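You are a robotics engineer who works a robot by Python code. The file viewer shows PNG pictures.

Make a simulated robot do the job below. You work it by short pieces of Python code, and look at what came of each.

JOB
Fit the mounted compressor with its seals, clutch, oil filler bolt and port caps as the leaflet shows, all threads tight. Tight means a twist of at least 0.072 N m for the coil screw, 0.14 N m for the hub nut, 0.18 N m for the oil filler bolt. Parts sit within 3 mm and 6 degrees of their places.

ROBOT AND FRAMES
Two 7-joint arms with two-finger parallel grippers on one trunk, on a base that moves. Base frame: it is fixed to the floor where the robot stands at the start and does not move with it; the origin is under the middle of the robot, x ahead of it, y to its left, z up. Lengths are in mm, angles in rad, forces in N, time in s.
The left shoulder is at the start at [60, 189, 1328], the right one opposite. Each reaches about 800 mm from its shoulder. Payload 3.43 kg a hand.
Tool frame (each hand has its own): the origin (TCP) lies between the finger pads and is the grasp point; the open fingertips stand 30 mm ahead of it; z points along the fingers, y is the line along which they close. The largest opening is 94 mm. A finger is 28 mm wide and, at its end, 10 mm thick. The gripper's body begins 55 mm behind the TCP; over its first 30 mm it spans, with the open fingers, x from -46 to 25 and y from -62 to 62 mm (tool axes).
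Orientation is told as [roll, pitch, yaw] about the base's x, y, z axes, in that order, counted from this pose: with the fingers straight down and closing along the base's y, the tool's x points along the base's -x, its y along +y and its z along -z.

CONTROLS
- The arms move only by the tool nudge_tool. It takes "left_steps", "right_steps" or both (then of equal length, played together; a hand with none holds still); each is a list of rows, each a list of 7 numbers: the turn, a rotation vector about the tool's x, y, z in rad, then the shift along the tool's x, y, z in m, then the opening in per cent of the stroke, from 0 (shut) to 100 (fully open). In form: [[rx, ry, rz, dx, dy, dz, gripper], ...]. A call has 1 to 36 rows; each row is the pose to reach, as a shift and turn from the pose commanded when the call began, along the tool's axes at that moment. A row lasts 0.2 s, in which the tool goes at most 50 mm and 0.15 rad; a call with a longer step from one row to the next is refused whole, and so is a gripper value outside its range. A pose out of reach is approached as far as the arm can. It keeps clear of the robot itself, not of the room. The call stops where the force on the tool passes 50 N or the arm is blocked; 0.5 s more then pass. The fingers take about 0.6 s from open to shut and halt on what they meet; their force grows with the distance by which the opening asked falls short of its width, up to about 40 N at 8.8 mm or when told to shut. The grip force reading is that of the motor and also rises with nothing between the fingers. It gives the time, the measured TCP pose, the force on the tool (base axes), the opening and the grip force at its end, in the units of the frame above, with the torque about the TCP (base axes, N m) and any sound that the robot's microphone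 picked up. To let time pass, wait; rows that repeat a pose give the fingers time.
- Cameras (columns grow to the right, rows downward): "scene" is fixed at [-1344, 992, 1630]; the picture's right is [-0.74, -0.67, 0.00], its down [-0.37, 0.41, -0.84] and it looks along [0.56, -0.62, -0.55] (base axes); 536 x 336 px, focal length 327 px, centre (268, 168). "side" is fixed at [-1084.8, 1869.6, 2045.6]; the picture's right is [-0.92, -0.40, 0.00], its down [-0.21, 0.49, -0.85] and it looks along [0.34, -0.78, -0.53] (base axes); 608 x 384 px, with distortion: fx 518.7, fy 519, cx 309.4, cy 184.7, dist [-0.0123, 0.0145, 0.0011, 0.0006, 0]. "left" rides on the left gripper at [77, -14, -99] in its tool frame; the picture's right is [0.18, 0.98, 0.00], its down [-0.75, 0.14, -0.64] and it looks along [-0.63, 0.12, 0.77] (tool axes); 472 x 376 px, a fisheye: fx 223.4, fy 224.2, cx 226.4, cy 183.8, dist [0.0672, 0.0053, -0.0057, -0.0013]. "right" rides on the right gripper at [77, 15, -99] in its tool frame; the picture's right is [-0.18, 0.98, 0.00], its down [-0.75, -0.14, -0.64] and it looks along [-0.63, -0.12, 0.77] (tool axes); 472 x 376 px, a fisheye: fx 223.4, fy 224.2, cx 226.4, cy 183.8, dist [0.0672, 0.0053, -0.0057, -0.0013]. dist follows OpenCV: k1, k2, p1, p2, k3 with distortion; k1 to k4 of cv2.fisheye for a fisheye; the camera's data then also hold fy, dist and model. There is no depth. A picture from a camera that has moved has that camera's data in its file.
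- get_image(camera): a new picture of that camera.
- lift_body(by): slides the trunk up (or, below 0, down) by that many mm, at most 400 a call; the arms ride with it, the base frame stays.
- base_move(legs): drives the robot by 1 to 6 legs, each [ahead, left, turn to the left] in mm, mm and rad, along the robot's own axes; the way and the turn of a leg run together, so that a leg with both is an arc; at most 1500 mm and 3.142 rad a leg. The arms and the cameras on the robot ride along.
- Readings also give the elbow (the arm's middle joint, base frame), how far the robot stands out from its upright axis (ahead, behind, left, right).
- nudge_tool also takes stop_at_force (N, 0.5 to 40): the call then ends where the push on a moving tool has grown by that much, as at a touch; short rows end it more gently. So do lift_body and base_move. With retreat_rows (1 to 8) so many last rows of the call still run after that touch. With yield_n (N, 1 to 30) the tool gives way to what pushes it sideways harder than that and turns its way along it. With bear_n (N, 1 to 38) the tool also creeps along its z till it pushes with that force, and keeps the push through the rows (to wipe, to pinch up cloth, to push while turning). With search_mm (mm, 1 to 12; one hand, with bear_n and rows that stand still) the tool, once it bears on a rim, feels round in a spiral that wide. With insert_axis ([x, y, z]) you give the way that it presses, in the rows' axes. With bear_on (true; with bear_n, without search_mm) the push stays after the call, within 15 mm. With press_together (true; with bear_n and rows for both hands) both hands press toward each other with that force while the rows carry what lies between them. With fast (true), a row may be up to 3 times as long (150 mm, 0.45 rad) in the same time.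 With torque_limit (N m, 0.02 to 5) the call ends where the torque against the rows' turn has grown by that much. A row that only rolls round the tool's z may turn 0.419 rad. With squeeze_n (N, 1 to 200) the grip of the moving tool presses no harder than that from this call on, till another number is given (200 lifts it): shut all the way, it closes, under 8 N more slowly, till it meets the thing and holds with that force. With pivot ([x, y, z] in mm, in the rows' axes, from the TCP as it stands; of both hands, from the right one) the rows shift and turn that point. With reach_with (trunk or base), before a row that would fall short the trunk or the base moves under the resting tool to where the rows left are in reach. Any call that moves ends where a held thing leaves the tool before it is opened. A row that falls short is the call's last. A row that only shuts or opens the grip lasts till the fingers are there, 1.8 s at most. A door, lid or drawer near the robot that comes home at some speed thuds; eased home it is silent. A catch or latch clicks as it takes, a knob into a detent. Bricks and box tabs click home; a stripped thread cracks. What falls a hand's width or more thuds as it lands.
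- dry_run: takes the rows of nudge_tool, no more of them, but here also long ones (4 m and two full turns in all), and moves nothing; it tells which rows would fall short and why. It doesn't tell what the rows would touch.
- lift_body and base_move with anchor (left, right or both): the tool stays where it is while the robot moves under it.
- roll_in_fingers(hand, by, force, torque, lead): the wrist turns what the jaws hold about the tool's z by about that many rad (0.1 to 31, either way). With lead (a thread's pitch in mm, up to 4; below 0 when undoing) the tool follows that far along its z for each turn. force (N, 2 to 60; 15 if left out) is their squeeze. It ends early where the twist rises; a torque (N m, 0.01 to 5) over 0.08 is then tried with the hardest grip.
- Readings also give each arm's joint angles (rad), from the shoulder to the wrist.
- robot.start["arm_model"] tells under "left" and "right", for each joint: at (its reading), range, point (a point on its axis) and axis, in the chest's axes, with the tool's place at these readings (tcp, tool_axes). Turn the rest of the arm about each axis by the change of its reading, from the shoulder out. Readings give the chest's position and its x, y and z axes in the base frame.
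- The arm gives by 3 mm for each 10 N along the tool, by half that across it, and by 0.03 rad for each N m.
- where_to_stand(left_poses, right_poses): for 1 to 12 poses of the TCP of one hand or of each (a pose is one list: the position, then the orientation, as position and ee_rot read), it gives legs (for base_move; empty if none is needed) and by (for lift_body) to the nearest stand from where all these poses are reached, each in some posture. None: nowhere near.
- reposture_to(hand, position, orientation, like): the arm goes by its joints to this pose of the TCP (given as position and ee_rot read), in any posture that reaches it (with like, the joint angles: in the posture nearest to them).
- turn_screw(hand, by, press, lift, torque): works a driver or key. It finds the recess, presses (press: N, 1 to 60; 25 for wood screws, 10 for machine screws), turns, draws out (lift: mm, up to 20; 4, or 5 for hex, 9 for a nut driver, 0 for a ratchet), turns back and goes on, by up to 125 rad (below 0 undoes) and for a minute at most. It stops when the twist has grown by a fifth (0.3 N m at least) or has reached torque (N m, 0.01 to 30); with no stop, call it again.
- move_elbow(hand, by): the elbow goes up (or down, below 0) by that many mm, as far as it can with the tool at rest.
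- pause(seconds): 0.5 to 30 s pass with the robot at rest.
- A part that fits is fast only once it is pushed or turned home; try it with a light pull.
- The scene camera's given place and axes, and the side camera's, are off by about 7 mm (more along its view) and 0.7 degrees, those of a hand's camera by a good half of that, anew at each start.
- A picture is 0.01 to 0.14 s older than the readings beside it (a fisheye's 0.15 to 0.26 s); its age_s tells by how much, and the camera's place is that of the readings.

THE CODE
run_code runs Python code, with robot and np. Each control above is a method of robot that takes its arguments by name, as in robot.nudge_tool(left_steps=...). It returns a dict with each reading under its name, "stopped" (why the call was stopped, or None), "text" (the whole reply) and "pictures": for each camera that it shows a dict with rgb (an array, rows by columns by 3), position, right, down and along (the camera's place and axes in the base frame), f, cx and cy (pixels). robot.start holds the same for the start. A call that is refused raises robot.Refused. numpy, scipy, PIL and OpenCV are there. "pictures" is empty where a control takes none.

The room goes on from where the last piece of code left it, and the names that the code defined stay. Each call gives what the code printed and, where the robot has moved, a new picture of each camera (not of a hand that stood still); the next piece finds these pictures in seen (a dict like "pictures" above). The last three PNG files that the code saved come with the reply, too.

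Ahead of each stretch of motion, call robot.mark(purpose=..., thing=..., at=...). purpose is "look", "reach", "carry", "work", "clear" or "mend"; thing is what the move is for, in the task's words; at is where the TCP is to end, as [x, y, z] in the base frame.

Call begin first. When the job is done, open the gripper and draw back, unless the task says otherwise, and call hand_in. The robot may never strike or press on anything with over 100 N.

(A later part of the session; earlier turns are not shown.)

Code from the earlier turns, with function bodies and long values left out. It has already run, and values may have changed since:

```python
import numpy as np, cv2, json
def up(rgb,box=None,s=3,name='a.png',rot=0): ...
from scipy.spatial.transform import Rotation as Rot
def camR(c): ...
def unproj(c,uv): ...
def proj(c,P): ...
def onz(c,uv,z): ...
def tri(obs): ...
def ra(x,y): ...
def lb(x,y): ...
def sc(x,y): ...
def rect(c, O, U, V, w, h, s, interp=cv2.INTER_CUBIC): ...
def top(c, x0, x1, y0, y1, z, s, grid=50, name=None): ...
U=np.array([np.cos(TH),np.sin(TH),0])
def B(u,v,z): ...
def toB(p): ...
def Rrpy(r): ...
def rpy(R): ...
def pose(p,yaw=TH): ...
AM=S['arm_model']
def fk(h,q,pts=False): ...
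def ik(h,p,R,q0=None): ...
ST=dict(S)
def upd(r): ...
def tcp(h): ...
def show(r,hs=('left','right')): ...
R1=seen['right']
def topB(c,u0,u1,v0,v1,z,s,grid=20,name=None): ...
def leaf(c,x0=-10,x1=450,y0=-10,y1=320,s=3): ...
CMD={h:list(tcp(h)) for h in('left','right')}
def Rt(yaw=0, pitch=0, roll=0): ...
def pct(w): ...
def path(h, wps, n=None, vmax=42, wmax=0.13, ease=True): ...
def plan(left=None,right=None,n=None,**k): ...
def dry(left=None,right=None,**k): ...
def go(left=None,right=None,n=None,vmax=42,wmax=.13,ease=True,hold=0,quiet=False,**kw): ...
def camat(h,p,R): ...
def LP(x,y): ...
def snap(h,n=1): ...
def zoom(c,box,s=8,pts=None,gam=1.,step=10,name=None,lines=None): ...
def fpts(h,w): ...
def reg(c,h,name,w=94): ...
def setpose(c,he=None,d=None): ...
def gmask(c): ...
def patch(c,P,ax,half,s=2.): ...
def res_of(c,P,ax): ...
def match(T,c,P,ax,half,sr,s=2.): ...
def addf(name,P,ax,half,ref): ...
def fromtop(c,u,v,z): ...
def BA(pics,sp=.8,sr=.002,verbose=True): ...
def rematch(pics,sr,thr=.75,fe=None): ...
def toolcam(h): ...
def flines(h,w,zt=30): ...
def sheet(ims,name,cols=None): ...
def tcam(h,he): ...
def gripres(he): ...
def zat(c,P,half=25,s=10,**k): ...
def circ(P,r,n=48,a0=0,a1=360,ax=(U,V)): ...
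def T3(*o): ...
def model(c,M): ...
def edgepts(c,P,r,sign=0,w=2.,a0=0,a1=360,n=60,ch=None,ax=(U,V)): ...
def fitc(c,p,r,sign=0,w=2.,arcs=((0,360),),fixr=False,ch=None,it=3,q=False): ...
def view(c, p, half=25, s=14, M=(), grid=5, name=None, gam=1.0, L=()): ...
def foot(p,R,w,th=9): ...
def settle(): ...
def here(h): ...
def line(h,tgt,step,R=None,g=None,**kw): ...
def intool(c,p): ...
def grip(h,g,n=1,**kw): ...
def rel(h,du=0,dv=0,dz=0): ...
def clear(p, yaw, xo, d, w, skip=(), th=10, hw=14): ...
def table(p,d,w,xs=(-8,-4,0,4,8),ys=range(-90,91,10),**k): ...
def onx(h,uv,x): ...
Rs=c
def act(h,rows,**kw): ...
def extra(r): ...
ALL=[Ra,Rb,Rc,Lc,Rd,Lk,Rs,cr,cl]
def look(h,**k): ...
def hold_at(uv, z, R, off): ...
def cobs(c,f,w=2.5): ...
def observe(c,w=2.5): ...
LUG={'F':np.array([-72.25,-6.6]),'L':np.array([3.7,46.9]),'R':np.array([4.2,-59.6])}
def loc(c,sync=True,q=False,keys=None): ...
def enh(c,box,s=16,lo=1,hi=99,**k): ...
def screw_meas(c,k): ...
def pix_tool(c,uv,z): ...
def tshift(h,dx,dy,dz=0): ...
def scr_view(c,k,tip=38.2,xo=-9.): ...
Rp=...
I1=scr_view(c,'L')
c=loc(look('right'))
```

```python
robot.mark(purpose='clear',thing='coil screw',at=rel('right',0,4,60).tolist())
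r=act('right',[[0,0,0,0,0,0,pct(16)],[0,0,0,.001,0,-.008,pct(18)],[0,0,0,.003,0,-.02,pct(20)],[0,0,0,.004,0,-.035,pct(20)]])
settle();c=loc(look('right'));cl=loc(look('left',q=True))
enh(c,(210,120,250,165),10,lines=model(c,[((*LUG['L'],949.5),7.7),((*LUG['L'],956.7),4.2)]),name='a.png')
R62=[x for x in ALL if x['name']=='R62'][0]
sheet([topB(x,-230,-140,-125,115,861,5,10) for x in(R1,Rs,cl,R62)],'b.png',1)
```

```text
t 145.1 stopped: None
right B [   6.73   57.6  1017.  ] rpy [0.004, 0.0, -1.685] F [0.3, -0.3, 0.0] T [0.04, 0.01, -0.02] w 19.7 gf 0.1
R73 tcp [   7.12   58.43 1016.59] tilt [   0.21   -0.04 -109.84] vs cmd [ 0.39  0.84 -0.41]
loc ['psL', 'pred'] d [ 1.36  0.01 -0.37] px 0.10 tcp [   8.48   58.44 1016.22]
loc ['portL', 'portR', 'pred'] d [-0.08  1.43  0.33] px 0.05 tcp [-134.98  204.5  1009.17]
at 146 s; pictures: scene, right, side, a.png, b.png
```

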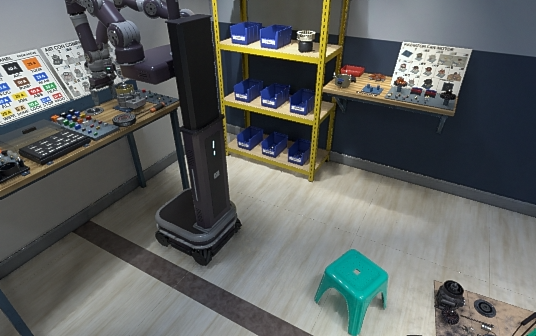

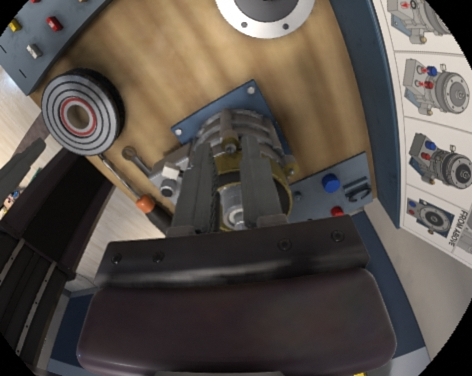

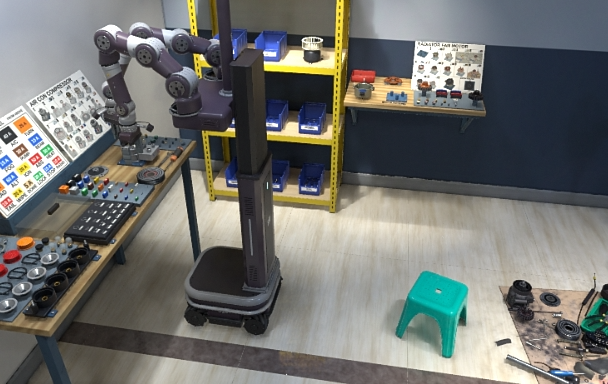

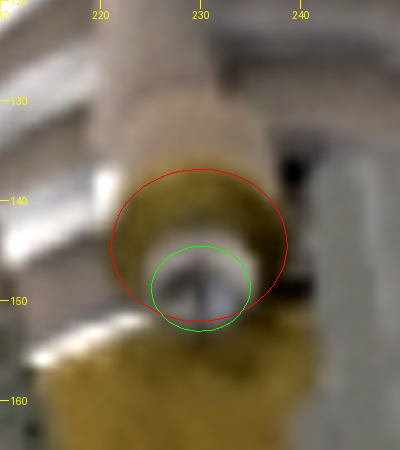

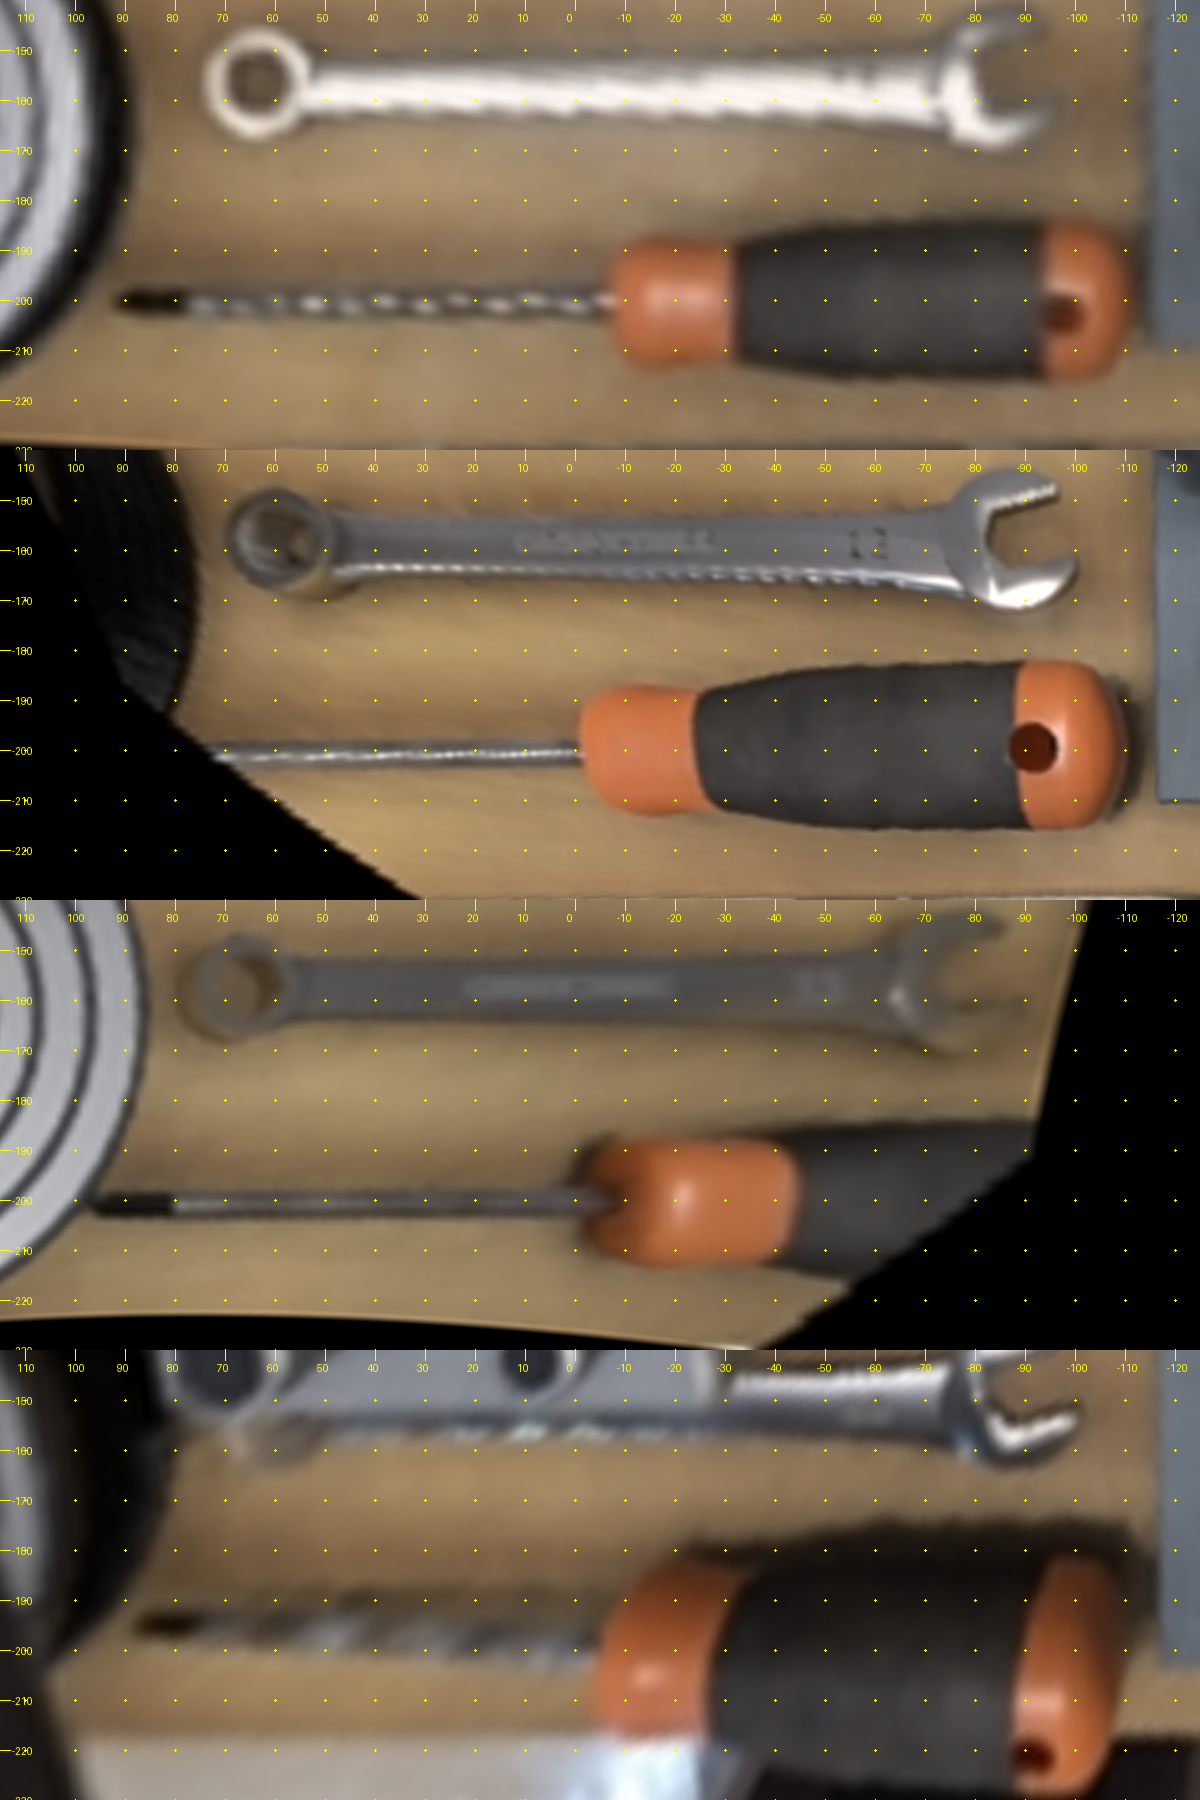

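```python
print(ST['right_joint angles'],ST['left_joint angles'],ST['right joints allow a turn about the tool\'s z of'] if 'right joints allow a turn about the tool\'s z of' in ST else '')
def ikb(h,p,R,q0=None):
    CA=np.array(ST['chest axes']).T;cp=np.array(ST['chest position'])
    q,e=ik(h,CA.T@(p-cp),CA.T@R,ST[h+'_joint angles'] if q0 is None else q0);lo,hi=np.array(AM[h]['range']).T
    return np.round(q,2),round(e,1),round(float(np.minimum(q-lo,hi-q).min()),2)
SDU=-200.;SDG=-27.;TILT=3.0
def handover(u,z,ang,v=0):
    RL=Rt(-90,ang-TILT);RR=Rt(-90,-(90-ang));a=RR[:,2];g=B(u,v,z)
    return (g-RL[:,2]*21.3,RL),(g-a*55,RR),a
for u,z,ang in((-150,1060,45),(-120,1090,45),(-120,1080,55),(-150,1040,60)):
    (pl_,RL),(pr_,RR),a=handover(u,z,ang)
    print(u,z,ang,a,ikb('left',pl_,RL),ikb('right',pr_,RR),ikb('right',pr_-a*75,RR))
for k in 'FLR': print(k,ikb('right',B(*LUG[k],957+176+8),Rt(0)))
print(ikb('left',B(SDU,SDG,882),Rt(-90)))
```

```text
[-0.525, 1.15, -0.063, 1.539, -0.005, 0.51, 2.438] [0.0, 0.778, 0.321, 2.206, 0.003, -0.169, 0.012] [0.524, -5.411]
-150 1060 45 [-0.16  0.69 -0.71] (array([-0.21,  0.76,  0.27,  2.28, -1.18, -0.78, -0.24]), np.float64(0.0), 0.28) (array([0.04, 0.25, 0.96, 1.88, 1.47, 0.79, 0.08]), np.float64(0.0), 0.17) (array([0.25, 0.18, 0.75, 2.03, 1.16, 0.84, 0.23]), np.float64(0.0), 0.12)
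-120 1090 45 [-0.16  0.69 -0.71] (array([-0.19,  0.72,  0.16,  2.28, -1.37, -0.73, -0.01]), np.float64(0.0), 0.29) (array([0.04, 0.31, 0.73, 1.94, 1.37, 0.8 , 0.22]), np.float64(0.0), 0.15) (array([0.22, 0.42, 0.24, 2.25, 1.14, 0.86, 0.3 ]), np.float64(0.0), 0.1)
-120 1080 55 [-0.13  0.56 -0.82] (array([-0.09,  0.82,  0.23,  2.2 , -1.39, -0.92, -0.13]), np.float64(0.0), 0.37) (array([-0.09,  0.19,  0.81,  1.91,  1.31,  0.63,  0.41]), np.float64(0.0), 0.33) (array([0.07, 0.17, 0.48, 2.13, 1.05, 0.72, 0.56]), np.float64(0.0), 0.24)
-150 1040 60 [-0.12  0.49 -0.87] (array([-0.06,  0.96,  0.35,  2.13, -1.32, -1.04, -0.35]), np.float64(0.0), 0.44) (array([-0.17,  0.1 ,  1.04,  1.84,  1.45,  0.52,  0.33]), np.float64(0.0), 0.41) (array([-0.02, -0.04,  0.85,  2.02,  1.09,  0.6 ,  0.58]), np.float64(0.0), 0.27)
F (array([-0.48,  0.6 ,  0.04,  2.03, -0.  ,  0.47,  0.47]), np.float64(0.0), 0.49)
L (array([-0.51,  0.88, -0.13,  1.68, -0.  ,  0.71,  0.5 ]), np.float64(0.0), 0.25)
R (array([-0.28,  0.8 , -0.16,  1.9 ,  0.  ,  0.6 ,  0.27]), np.float64(0.0), 0.3)
(array([-0.86,  1.24,  0.28,  1.77,  0.  , -0.15, -0.7 ]), np.float64(0.0), 0.74)
at 146 s; pictures: none, as the robot has not moved
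```

```python
(HL,RHL),(HR,RHR),HA=handover(-120,1080,55)
CMD['left'][0]=cl['tp'].copy()
WR=[(B(5,45,1075),Rt(-108),pct(30)),(B(-25,-90,1150),Rt(-98,-20),pct(50)),(B(-50,-165,1185),RHR,pct(52))]
WL=[(B(-150,190,1005),Rt(-15),80),(B(-190,70,975),Rt(-65),pct(46)),(B(SDU,SDG+4,940),Rt(-90),pct(42)),(B(SDU,SDG,920),Rt(-90))]
dry(left=WL,right=WR,vmax=36)
robot.mark(purpose='reach',thing='screwdriver',at=B(SDU,SDG,882).tolist())
r=go(left=WL,right=WR,vmax=36)
settle();c=look('left');Lsd=c
topB(c,-240,-150,-110,110,860,5,10,name='a.png')
```

```text
13 rows; every row is in reach
left meas-target [ 2.8  -1.29  0.4 ]
right meas-target [-2.87  0.45 -2.4 ]
t 149.6 stopped: None
left B [-197.2   -28.29  920.4 ] rpy [0.006, 0.004, -1.336] F [0.7, 0.5, 0.0] T [0.01, -0.02, 0.01] w 42.7 gf 0.1
right B [ -52.87 -164.55 1182.6 ] rpy [-0.004, 0.613, -1.347] F [-0.4, 0.3, 0.4] T [0.0, 0.01, 0.02] w 52.3 gf 0.2
L75 tcp [-197.9   -27.53  920.85] tilt [  0.48   0.35 -89.81] vs cmd [ 2.1  -0.53  0.85]
at 150 s; pictures: scene, right, left, side, a.png
```

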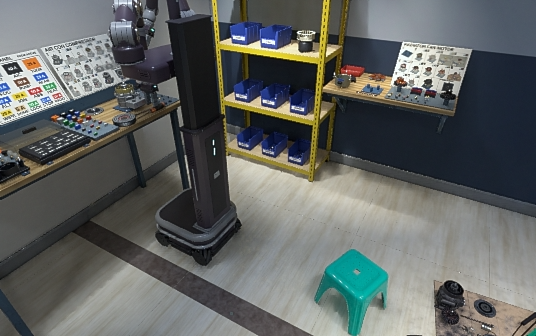

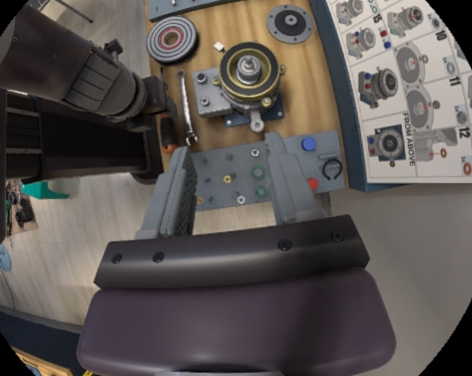

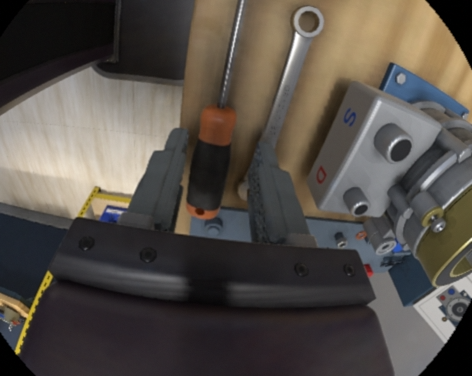

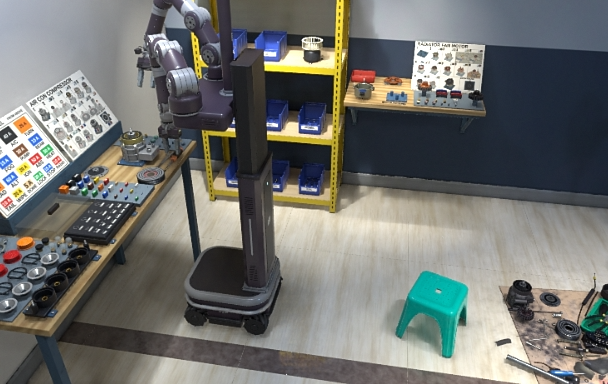

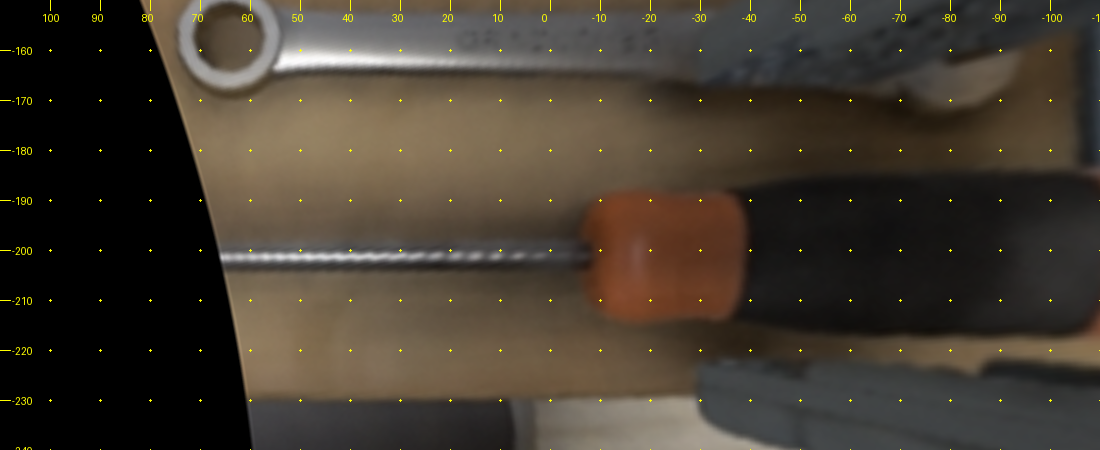

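```python
SDG=-19.5;SDU=-200.7
r=go(left=[(B(SDU+.6,SDG,908),Rt(-90)),(B(SDU+.6,SDG,882),Rt(-90))],n=6,ease=False,stop_at_force=4)
r=grip('left',0,squeeze_n=200)
settle();c=look('left');SDPICK=(c['tp'].copy(),c['tR'].copy())
# screwdriver's axis in the left tool frame
SD_END=B(-200.5,-109,865);SD_TIP=B(-201,94,854.5)
eL=c['tR'].T@(SD_END-c['tp']);tL=c['tR'].T@(SD_TIP-c['tp']);eL[1]=tL[1]=0;print(eL,tL)
I1=zoom(c,(170,0,290,235),4,lines=[proj(c,np.linspace(c['tp']+c['tR']@eL,c['tp']+c['tR']@tL,20))])
if ST['left_grip_width']>18:
    robot.mark(purpose='carry',thing='screwdriver',at=HL.tolist())
    r=go(left=[(rel('left',0,0,45),Rt(-90)),(B(-185,0,1010),Rt(-90,18)),(HL,RHL)],vmax=36)
    settle();c=look('left');cr=look('right')
    I2=zoom(c,(170,0,290,235),4,lines=[proj(c,np.linspace(c['tp']+c['tR']@eL,c['tp']+c['tR']@tL,20))])
    sheet([I1,I2],'a.png')
    zoom(cr,(0,0,330,250),3,lines=[proj(cr,np.linspace(c['tp']+c['tR']@eL,c['tp']+c['tR']@tL,20))],name='b.png')
```

```text
left meas-target [ 1.1   1.39 -0.3 ]
t 152.2 stopped: None
left B [-199.    -18.11  881.7 ] rpy [0.002, 0.0, -1.334] F [0.0, 0.5, -0.2] T [0.0, 0.0, 0.0] w 42.7 gf 0.0
t 153.0 stopped: None
left B [-199.29  -18.45  881.9 ] rpy [0.0, 0.004, -1.334] F [-0.5, 0.2, -0.4] T [-0.06, -0.02, 0.02] w 26.5 gf 40.2
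L76 tcp [-200.95  -19.26  880.64] tilt [ -0.05   0.04 -89.82] vs cmd [-0.85  0.24 -1.36]
[-89.75   0.    15.58] [113.24   0.    26.21]
left meas-target [-2.54 -0.05 -0.21]
t 155.9 stopped: None
left B [-122.54   16.74 1092.9 ] rpy [0.0, -0.907, -1.336] F [-0.1, 0.1, -0.8] T [0.01, -0.01, 0.05] w 26.5 gf 40.4
L77 tcp [-122.48   17.39 1091.28] tilt [ -0.03 -51.94 -89.86] vs cmd [-2.48  0.61 -1.83]
R78 tcp [ -51.91 -164.11 1184.29] tilt [ -0.33  35.19 -90.45] vs cmd [-1.91  0.89 -0.71]
at 156 s; pictures: scene, left, side, a.png, b.png
```

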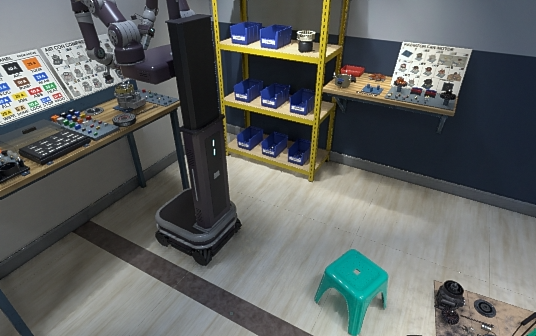

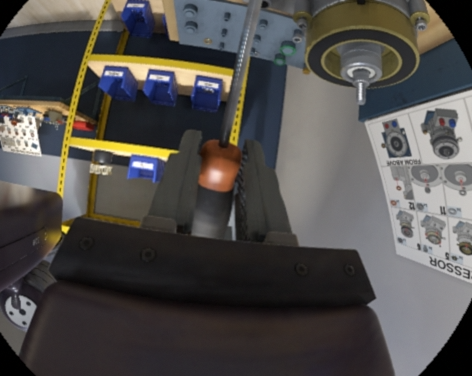

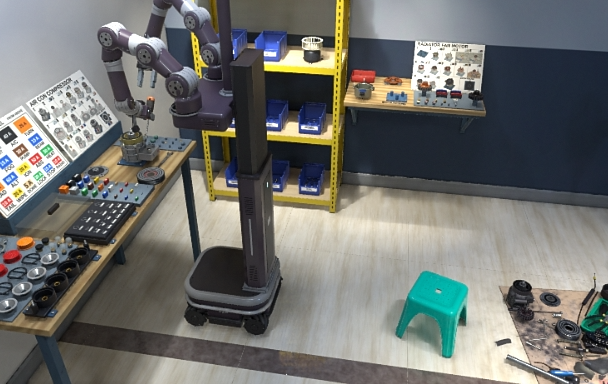

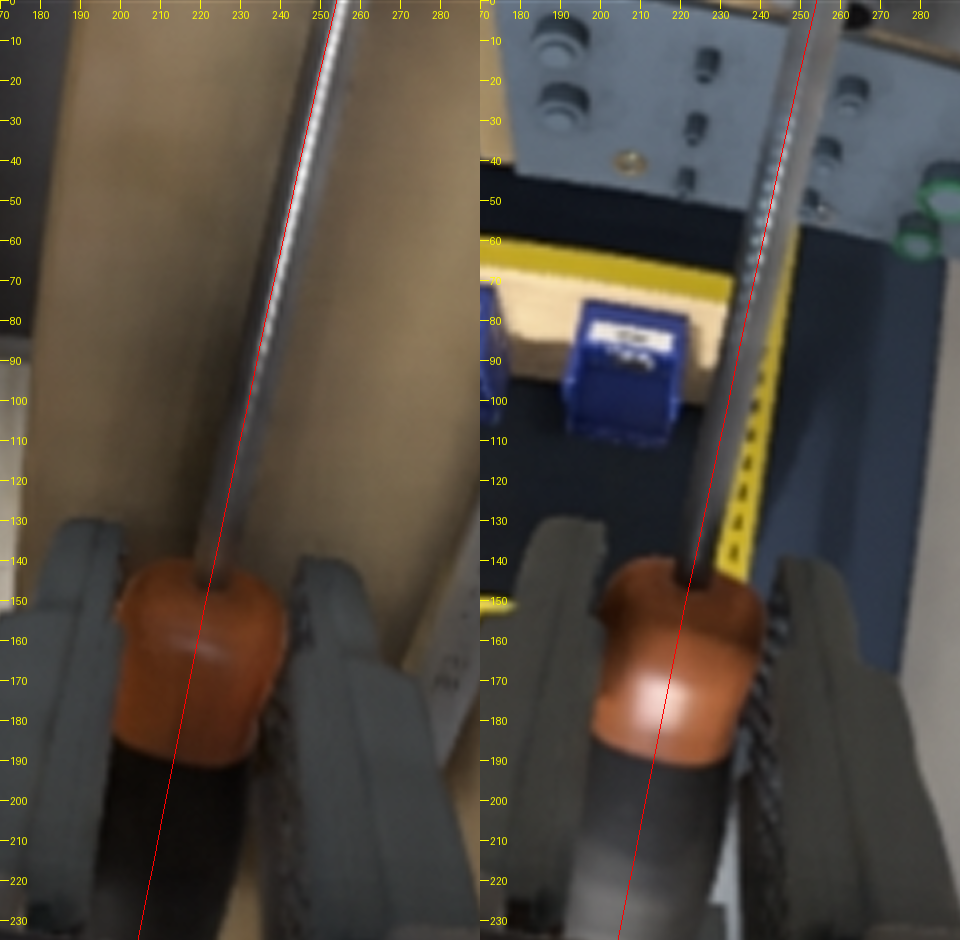

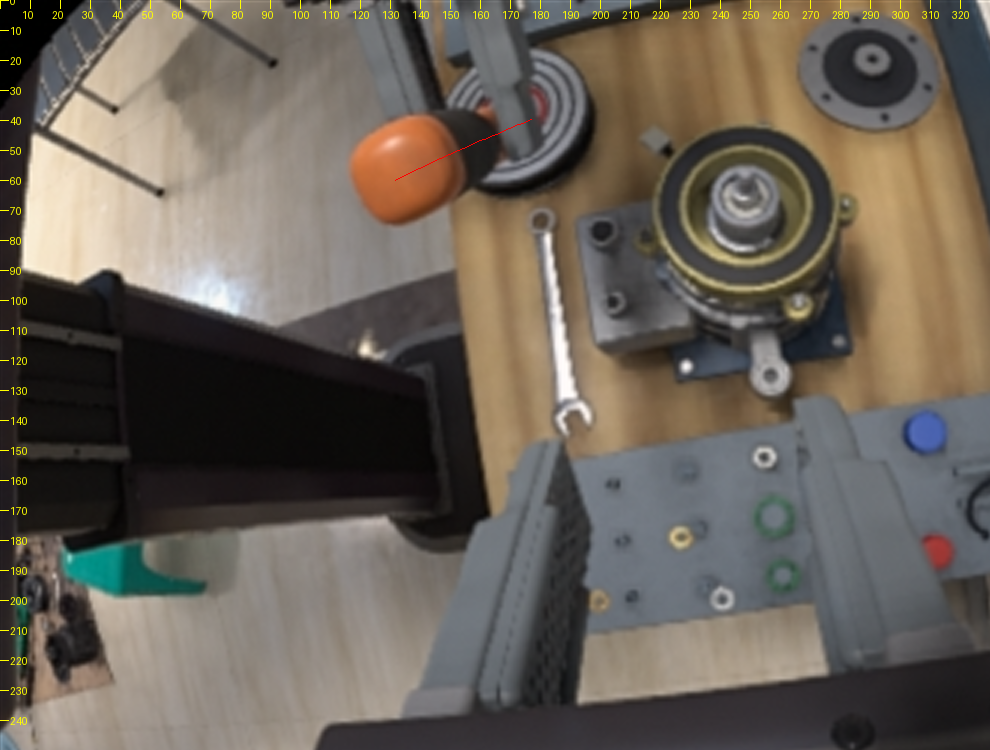

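```python
def avgpose(h,c):
    p,R=tcp(h);return (p+c['tp'])/2,Rot.from_matrix(np.array([R,c['tR']])).mean().as_matrix()
pL_,RL_=avgpose('left',c);E=pL_+RL_@eL;Tp=pL_+RL_@tL;a=(Tp-E)/np.linalg.norm(Tp-E)
yy=RL_[:,1]-a*(a@RL_[:,1]);yy/=np.linalg.norm(yy);RR=np.stack([np.cross(yy,a),yy,a],1)
print(np.degrees(Rot.from_matrix(RR@RHR.T).as_rotvec()),toB(E),toB(Tp))
CMD['right'][0]=avgpose('right',cr)[0]
robot.mark(purpose='reach',thing='screwdriver',at=(E+a*36).tolist())
r=go(right=[(E-a*85+U*12,RR),(E-a*62,RR),(E-a*44,RR)],vmax=26)
settle();cr=look('right');c=look('left',q=True)
def sdlines(c,E,Tp):
    a=(Tp-E)/np.linalg.norm(Tp-E);e1=np.cross(a,U);e1/=np.linalg.norm(e1);e2=np.cross(a,e1)
    sq=lambda s,r:proj(c,[E+a*s+r*(np.sign(np.cos(t))*abs(np.cos(t))**.65*e1+np.sign(np.sin(t))*abs(np.sin(t))**.65*e2) for t in np.linspace(0,2*np.pi,60)])
    return [proj(c,np.linspace(E,Tp,20)),sq(16,15.7),sq(78,12.5),sq(203,1.5)]
zoom(cr,(170,40,290,200),6,name='a.png',lines=sdlines(cr,E,Tp),gam=.7)
print(cr['tR'].T@(E-cr['tp']),cr['tR'].T@a)
```

```text
[0.13 0.04 0.13] [-122.23  -50.59 1152.97] [-122.53   66.4   986.73]
right meas-target [-1.65 -0.15  2.05]
t 158.8 stopped: None
right B [-123.82  -76.06 1191.  ] rpy [-0.006, 0.613, -1.347] F [-1.1, 0.1, 0.2] T [0.01, -0.01, 0.02] w 52.3 gf 0.1
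R79 tcp [-123.69  -77.38 1189.9 ] tilt [ -0.34  35.12 -90.58] vs cmd [-1.53 -1.47  0.95]
[ 0.67  1.46 45.62] [ 0. -0.  1.]
at 159 s; pictures: scene, right, side, a.png
```

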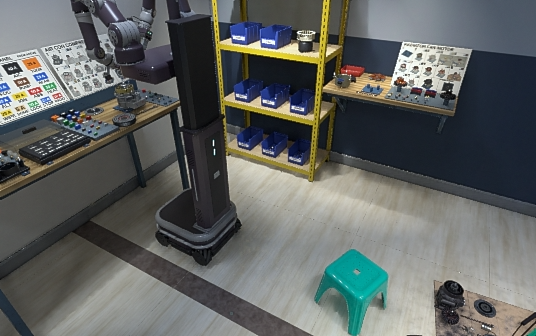

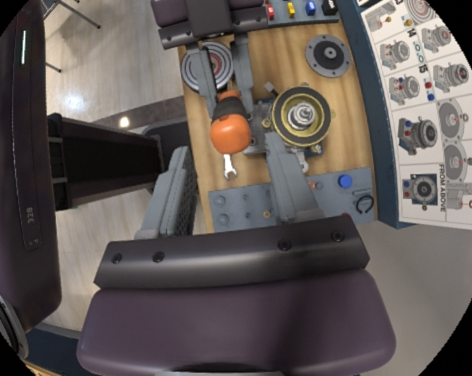

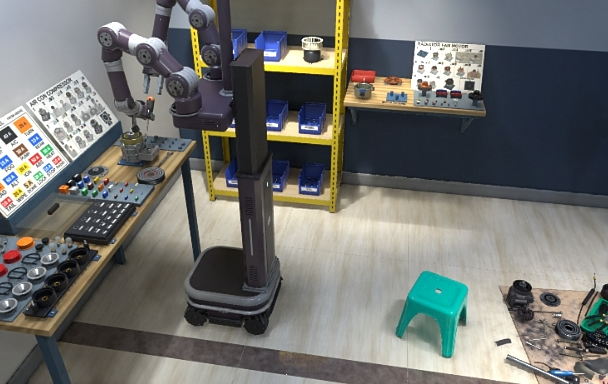

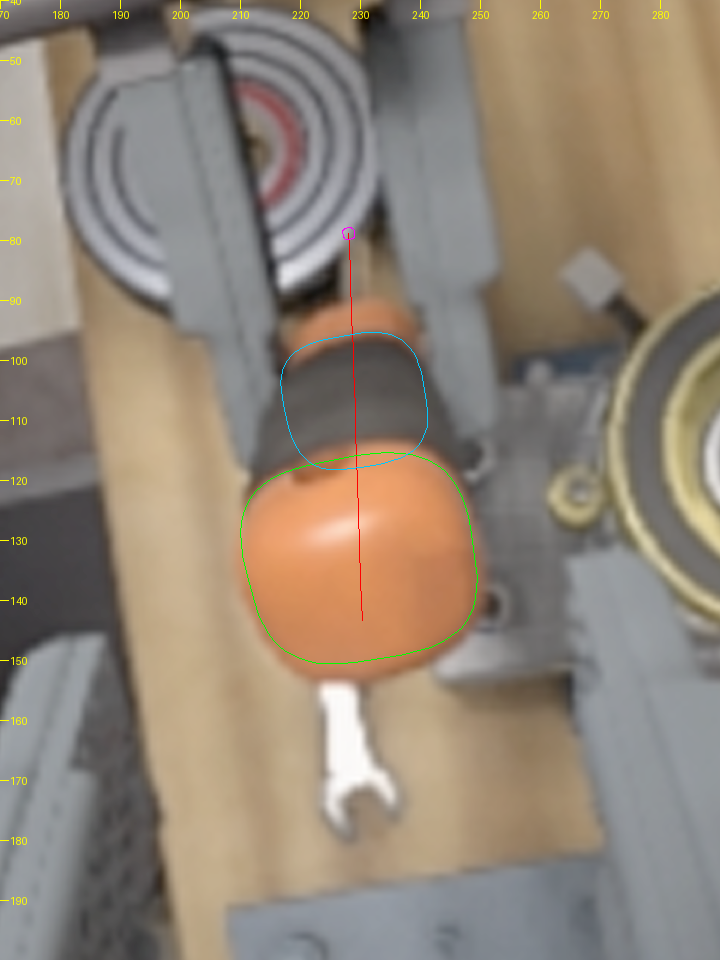

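```python
R_=CMD['right'][1];p_=CMD['right'][0]
r=go(right=[(p_+R_@[.6,.9,20],RR),(p_+R_@[.6,.9,81],RR)],n=7,ease=True)
settle();cr=look('right');print(cr['tR'].T@(E-cr['tp']),cr['tR'].T@a)
zoom(cr,(170,70,290,235),5,name='a.png',lines=sdlines(cr,E,Tp),gam=.7)
```

```text
right meas-target [1.33 1.26 0.1 ]
t 161.1 stopped: None
right B [-121.54  -29.02 1124.1 ] rpy [0.004, 0.617, -1.332] F [-0.8, -0.4, -0.2] T [0.04, 0.03, -0.04] w 52.3 gf 0.1
R81 tcp [-122.35  -29.67 1124.64] tilt [  0.29  35.4  -89.72] vs cmd [0.52 0.61 0.64]
[ -0.64   0.19 -35.21] [-0. -0.  1.]
at 162 s; pictures: scene, right, side, a.png
```

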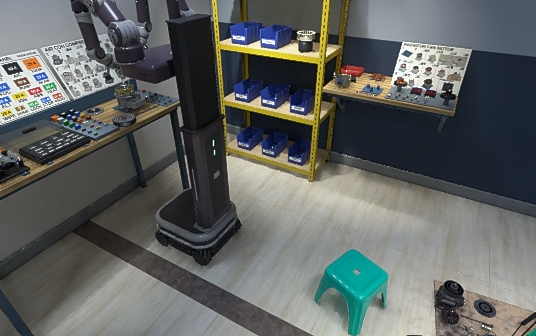

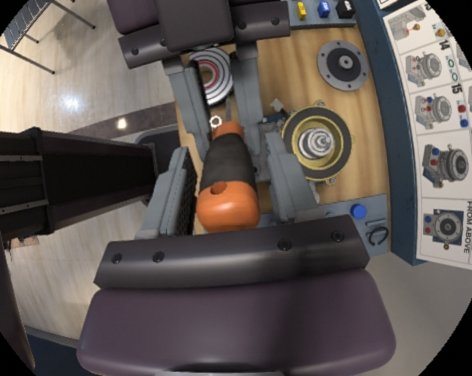

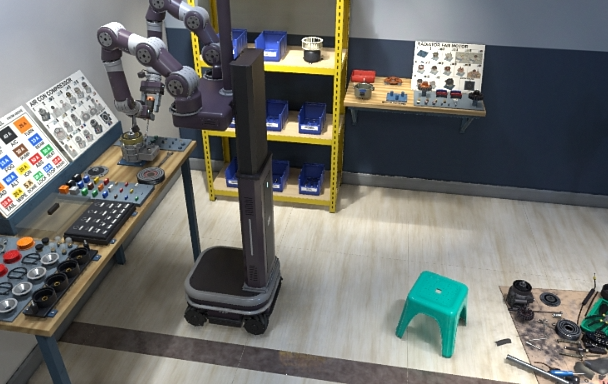

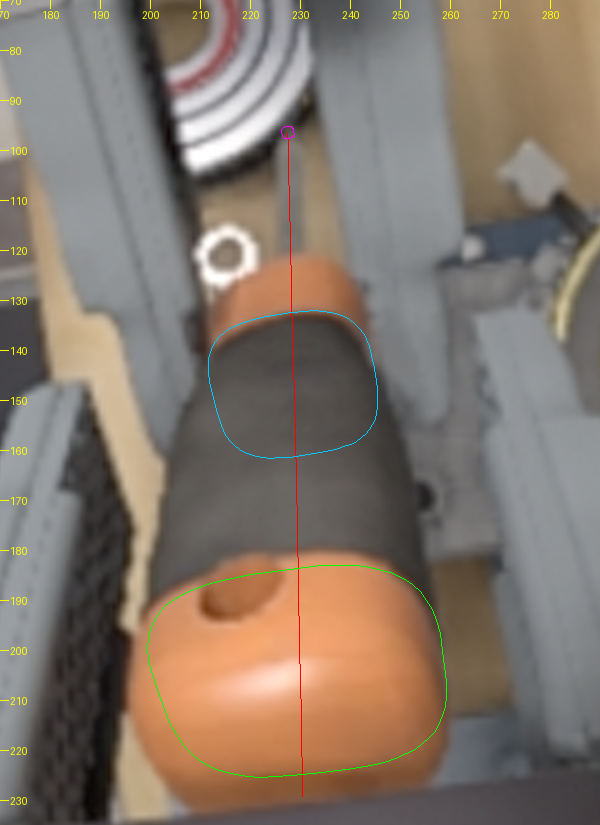

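```python
r=grip('right',0,squeeze_n=200);print(ST['left_ft_force'])
if ST['right_grip_width']>25:
    HOV=dict(left=tcp('left'),right=tcp('right'))
    robot.mark(purpose='clear',thing='screwdriver',at=B(-90,155,1025).tolist())
    r=act('left',[[0,0,0,0,0,0,pct(42)],[0,0,0,0,0,-.02,pct(50)],[0,0,0,0,0,-.055,pct(60)]])
    cr=look('right');I1=zoom(cr,(190,80,270,200),6,lines=sdlines(cr,E,Tp),gam=.7)
    Rw=Rt(-60);TIPZ=168
    robot.mark(purpose='carry',thing='screwdriver',at=B(*LUG['F'],957+TIPZ+8).tolist())
    r=go(left=[(B(-110,125,1110),RHL,80),(B(-90,165,1030),RHL,100)],right=[(B(-120,-30,1135),RR),(B(-95,-15,1165),Rt(-75,-12)),(B(*LUG['F'],1162),Rw),(B(*LUG['F'],957+TIPZ+22),Rw)],vmax=25,wmax=.1)
    settle();cr=loc(look('right'));cl=loc(look('left'))
    tip=cr['tp']+cr['tR']@[0,0,TIPZ]
    I2=zoom(cr,(200,65,260,135),10,lines=[proj(cr,np.linspace(cr['tp'],tip,10))]+model(cr,[((*LUG['F'],956.8),4.2)]),gam=.7)
    sheet([I1,I2],'a.png')
    zat(cl,B(*LUG['F'],975),45,9,name='b.png',lines=[proj(cl,np.linspace(cr['tp'],tip,10))]+model(cl,[((*LUG['F'],956.8),4.2)]),gam=.7)
```

```text
t 163.2 stopped: None
right B [-121.14  -29.94 1124.7 ] rpy [0.002, 0.617, -1.334] F [1.0, 1.2, 0.4] T [0.03, -0.03, -0.05] w 32.7 gf 40.1
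[-0.2, -2.9, -0.1]
t 165.2 stopped: None
left B [-121.37   60.34 1124.3 ] rpy [0.001, -0.913, -1.338] F [-1.0, 0.0, -0.4] T [0.0, 0.0, 0.01] w 60.5 gf 0.0
R82 tcp [-121.58  -29.6  1125.32] tilt [ -0.03  35.25 -89.91] vs cmd [0.77 0.07 0.68]
left meas-target [2.81 0.39 2.5 ]
right meas-target [ 0.29 -1.36 -0.4 ]
t 168.3 stopped: None
left B [ -87.19  165.39 1032.5 ] rpy [0.006, -0.908, -1.348] F [-0.4, 0.1, 0.5] T [-0.01, 0.01, 0.04] w 92.4 gf 0.1
right B [ -71.96   -7.96 1146.6 ] rpy [0.001, -0.002, -0.821] F [0.5, 0.2, -0.7] T [0.01, 0.02, 0.01] w 32.7 gf 39.9
R83 tcp [ -72.59   -8.25 1145.54] tilt [ -0.01  -0.03 -60.22] vs cmd [-0.34 -1.65 -1.46]
loc ['portL', 'portR', 'psL', 'spring', 'hubdark'] d [ 1.1  -0.27  0.26] px 0.10 tcp [ -71.49   -8.52 1145.8 ]
L84 tcp [ -87.32  165.89 1032.52] tilt [  0.44 -51.96 -90.5 ] vs cmd [2.68 0.89 2.52]
loc: too few ['spring']
at 169 s; pictures: scene, right, left, side, a.png, b.png
```

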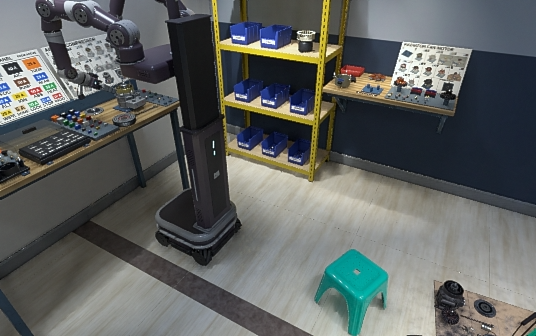

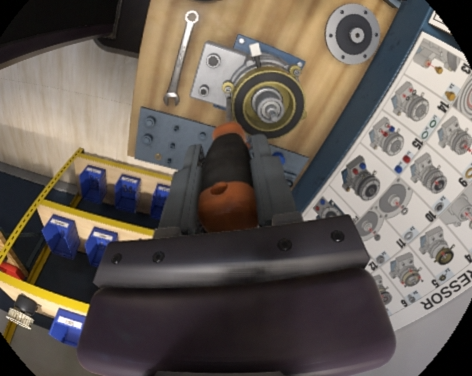

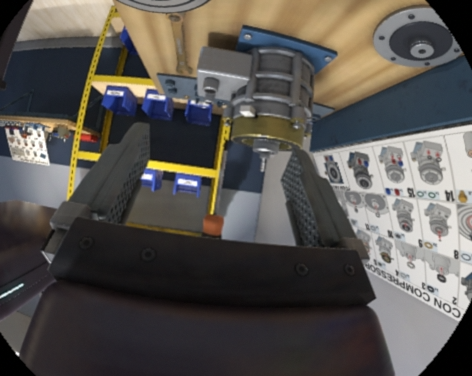

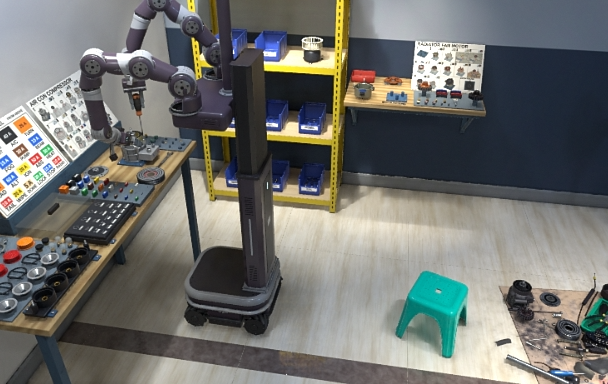

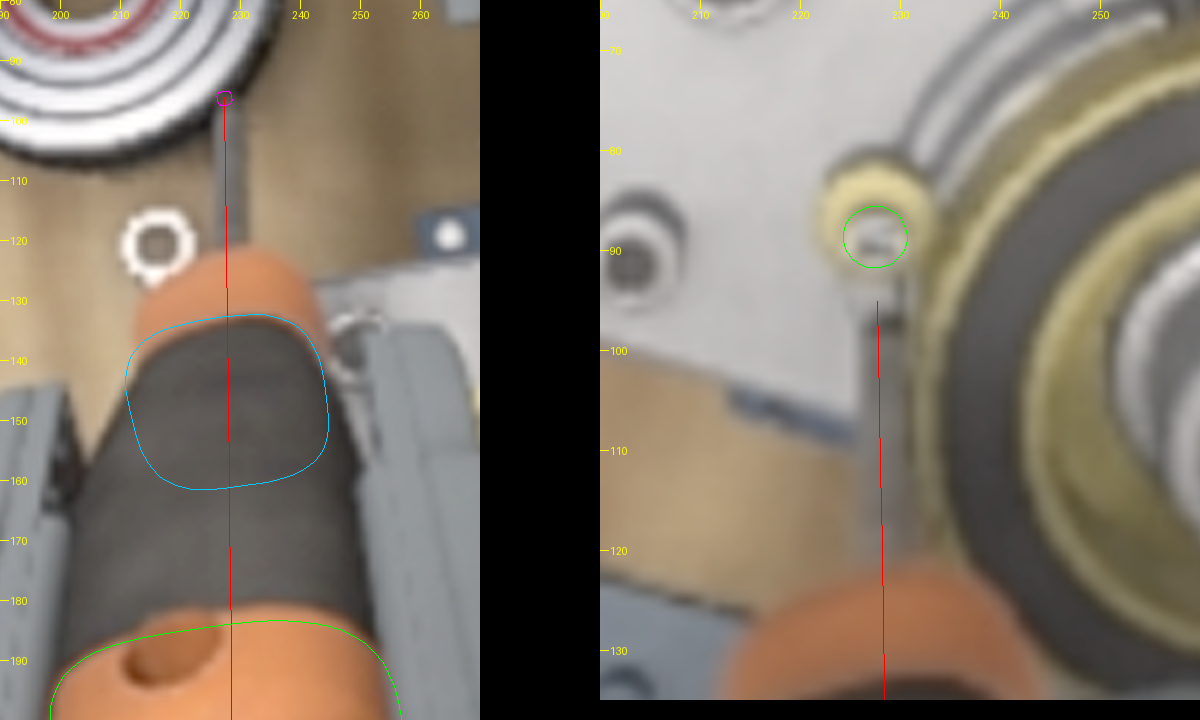

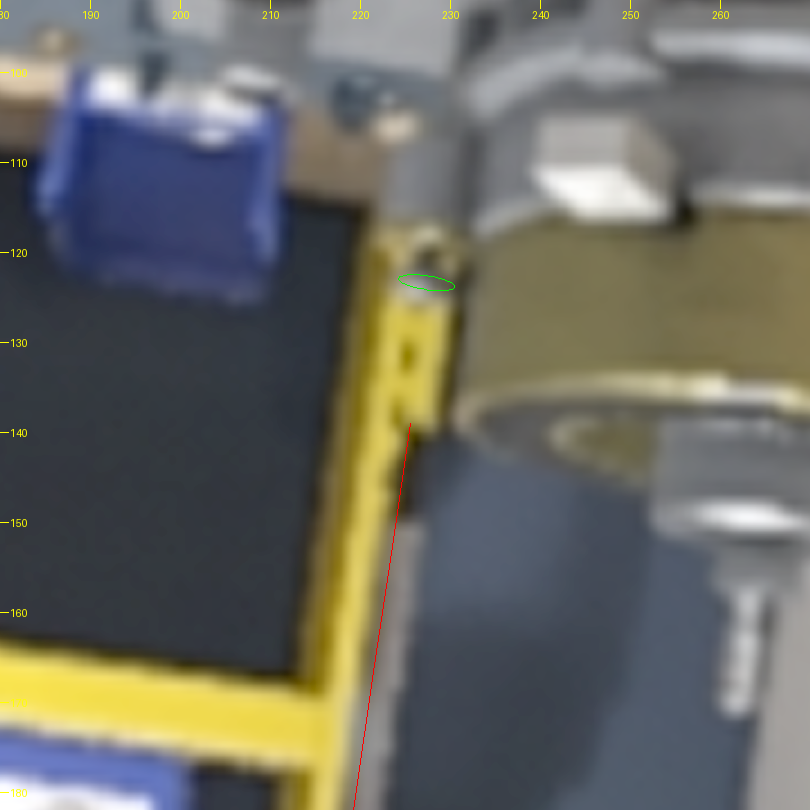

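```python
TIP=np.array([-.4,.7,168.]);HEADZ=957.
def tipcheck(k,name='a.png'):
    cr=loc(look('right',q=True),q=True);cl=look('left',q=True,sync=False);tip=cr['tp']+cr['tR']@TIP
    print('tip - head',toB(tip)-[*LUG[k],HEADZ],'lean',np.degrees(np.arccos(-cr['tR'][2,2])))
    u_,v_=proj(cr,B(*LUG[k],HEADZ))[0];u2,v2=proj(cl,B(*LUG[k],HEADZ))[0]
    sheet([enh(cr,(u_-16,v_-16,u_+16,v_+24),15,lines=[proj(cr,np.linspace(cr['tp'],tip,10))]+model(cr,[((*LUG[k],HEADZ),4.2)])),enh(cl,(u2-16,v2-16,u2+16,v2+24),15,lines=[proj(cl,np.linspace(cr['tp'],tip,10))]+model(cl,[((*LUG[k],HEADZ),4.2)]))],name)
    return cr,toB(tip)-[*LUG[k],HEADZ]
r=go(right=[(rel('right',-1,1.2,-3),Rw),(rel('right',-1,1.2,-14),Rw)],n=4,ease=False,stop_at_force=3)
settle();cr,e=tipcheck('F')
```

```text
right meas-target [-1.08  1.69 -1.5 ]
t 170.0 stopped: None
right B [ -73.57   -5.63 1130.3 ] rpy [0.001, -0.002, -0.821] F [0.6, 0.1, -0.7] T [-0.04, 0.04, -0.01] w 32.7 gf 40.0
tip - head [1.07 0.15 5.94] lean 0.05950045450098261
at 171 s; pictures: scene, right, side, a.png
```

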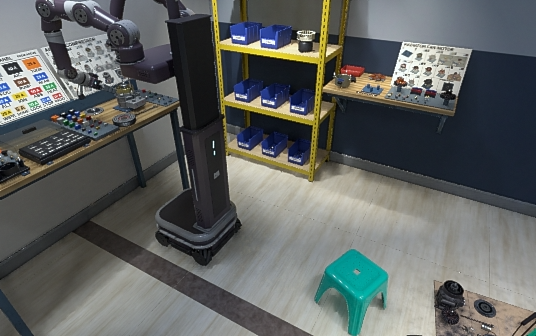

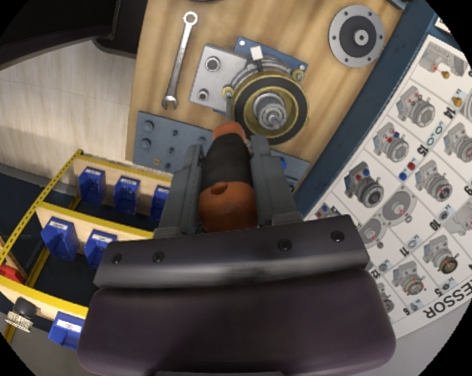

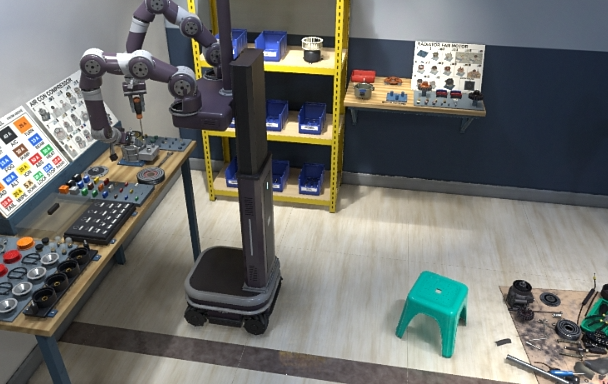

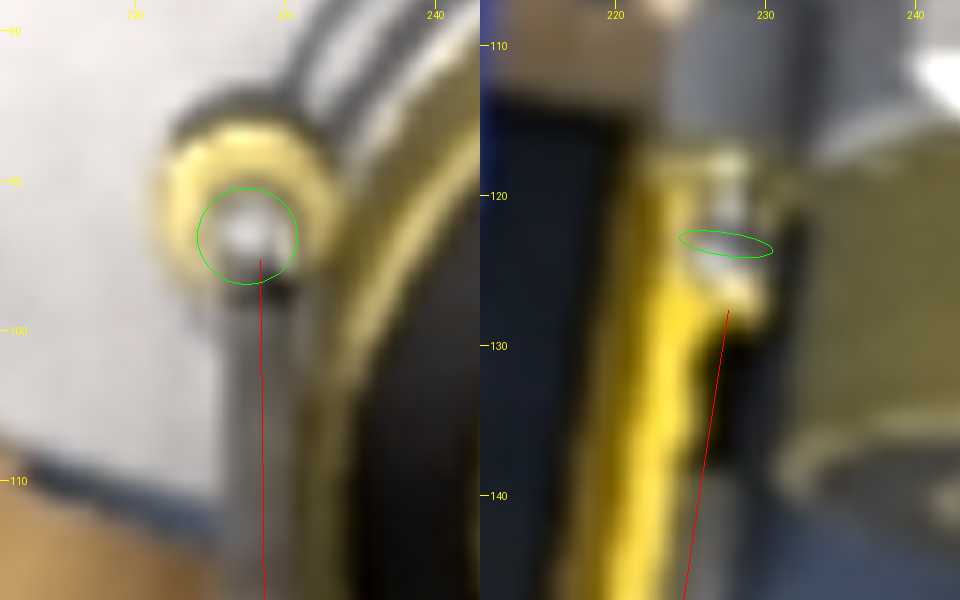

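```python
robot.mark(purpose='work',thing='coil screw',at=B(*LUG['F'],953+165).tolist())
r=upd(robot.turn_screw(hand='right',by=60,press=10,lift=4,torque=0.11));CMD['right']=list(tcp('right'));show(r,['right']);extra(r)
settle();cr,e=tipcheck('F')
```

```text
t 232.3 stopped: None
right B [ -73.62   -5.41 1129.5 ] rpy [-0.003, 0.012, -1.466] F [-0.1, -0.5, -1.5] T [0.0, -0.02, -0.01] w 32.7 gf 40.2
  > turned: 12.881
tip - head [-0.71  1.55  4.25] lean 0.6340037443316664
at 233 s; pictures: scene, right, side, a.png
```

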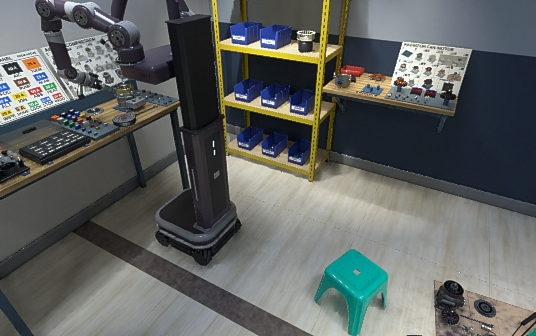

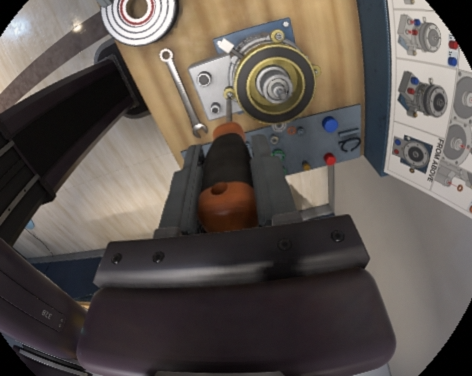

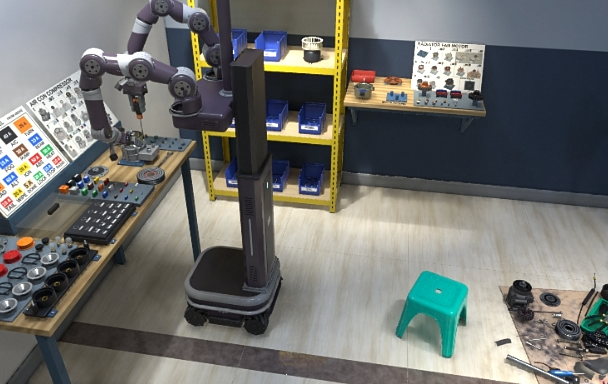

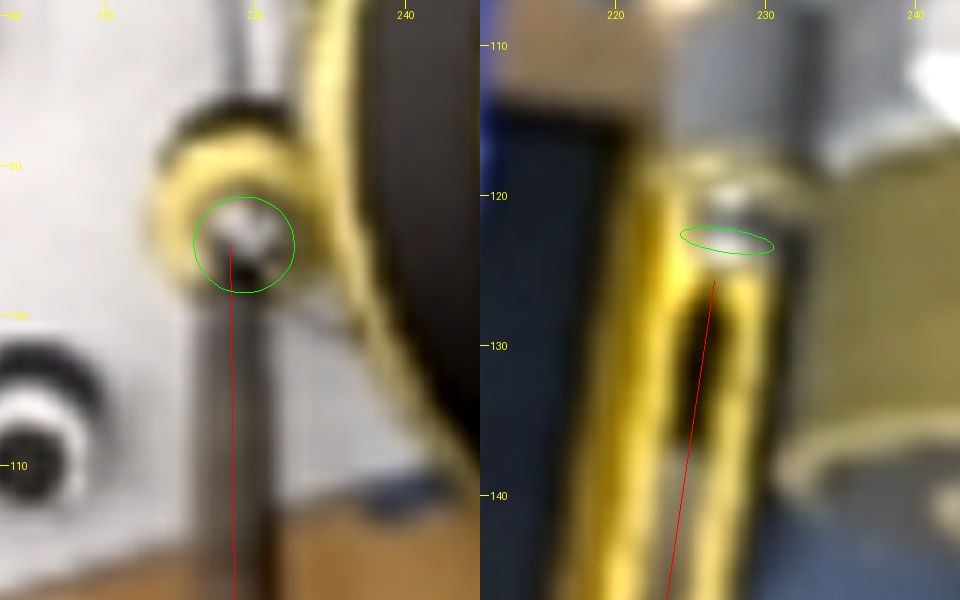

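```python
def drive(k,tq=0.11):
    r=upd(robot.turn_screw(hand='right',by=60,press=10,lift=4,torque=tq));CMD['right']=list(tcp('right'));show(r,['right']);extra(r)
    return r
r=drive('F');settle();cr,e=tipcheck('F')
```

```text
t 280.3 stopped: None
right B [ -72.65   -5.23 1128.2 ] rpy [-0.009, 0.011, -1.129] F [-0.6, 0.3, -0.4] T [0.04, 0.01, 0.0] w 32.8 gf 39.5
  > turned: 15.935
tip - head [-0.45  2.42  3.58] lean 0.8493336147978077
at 281 s; pictures: scene, right, side, a.png
```

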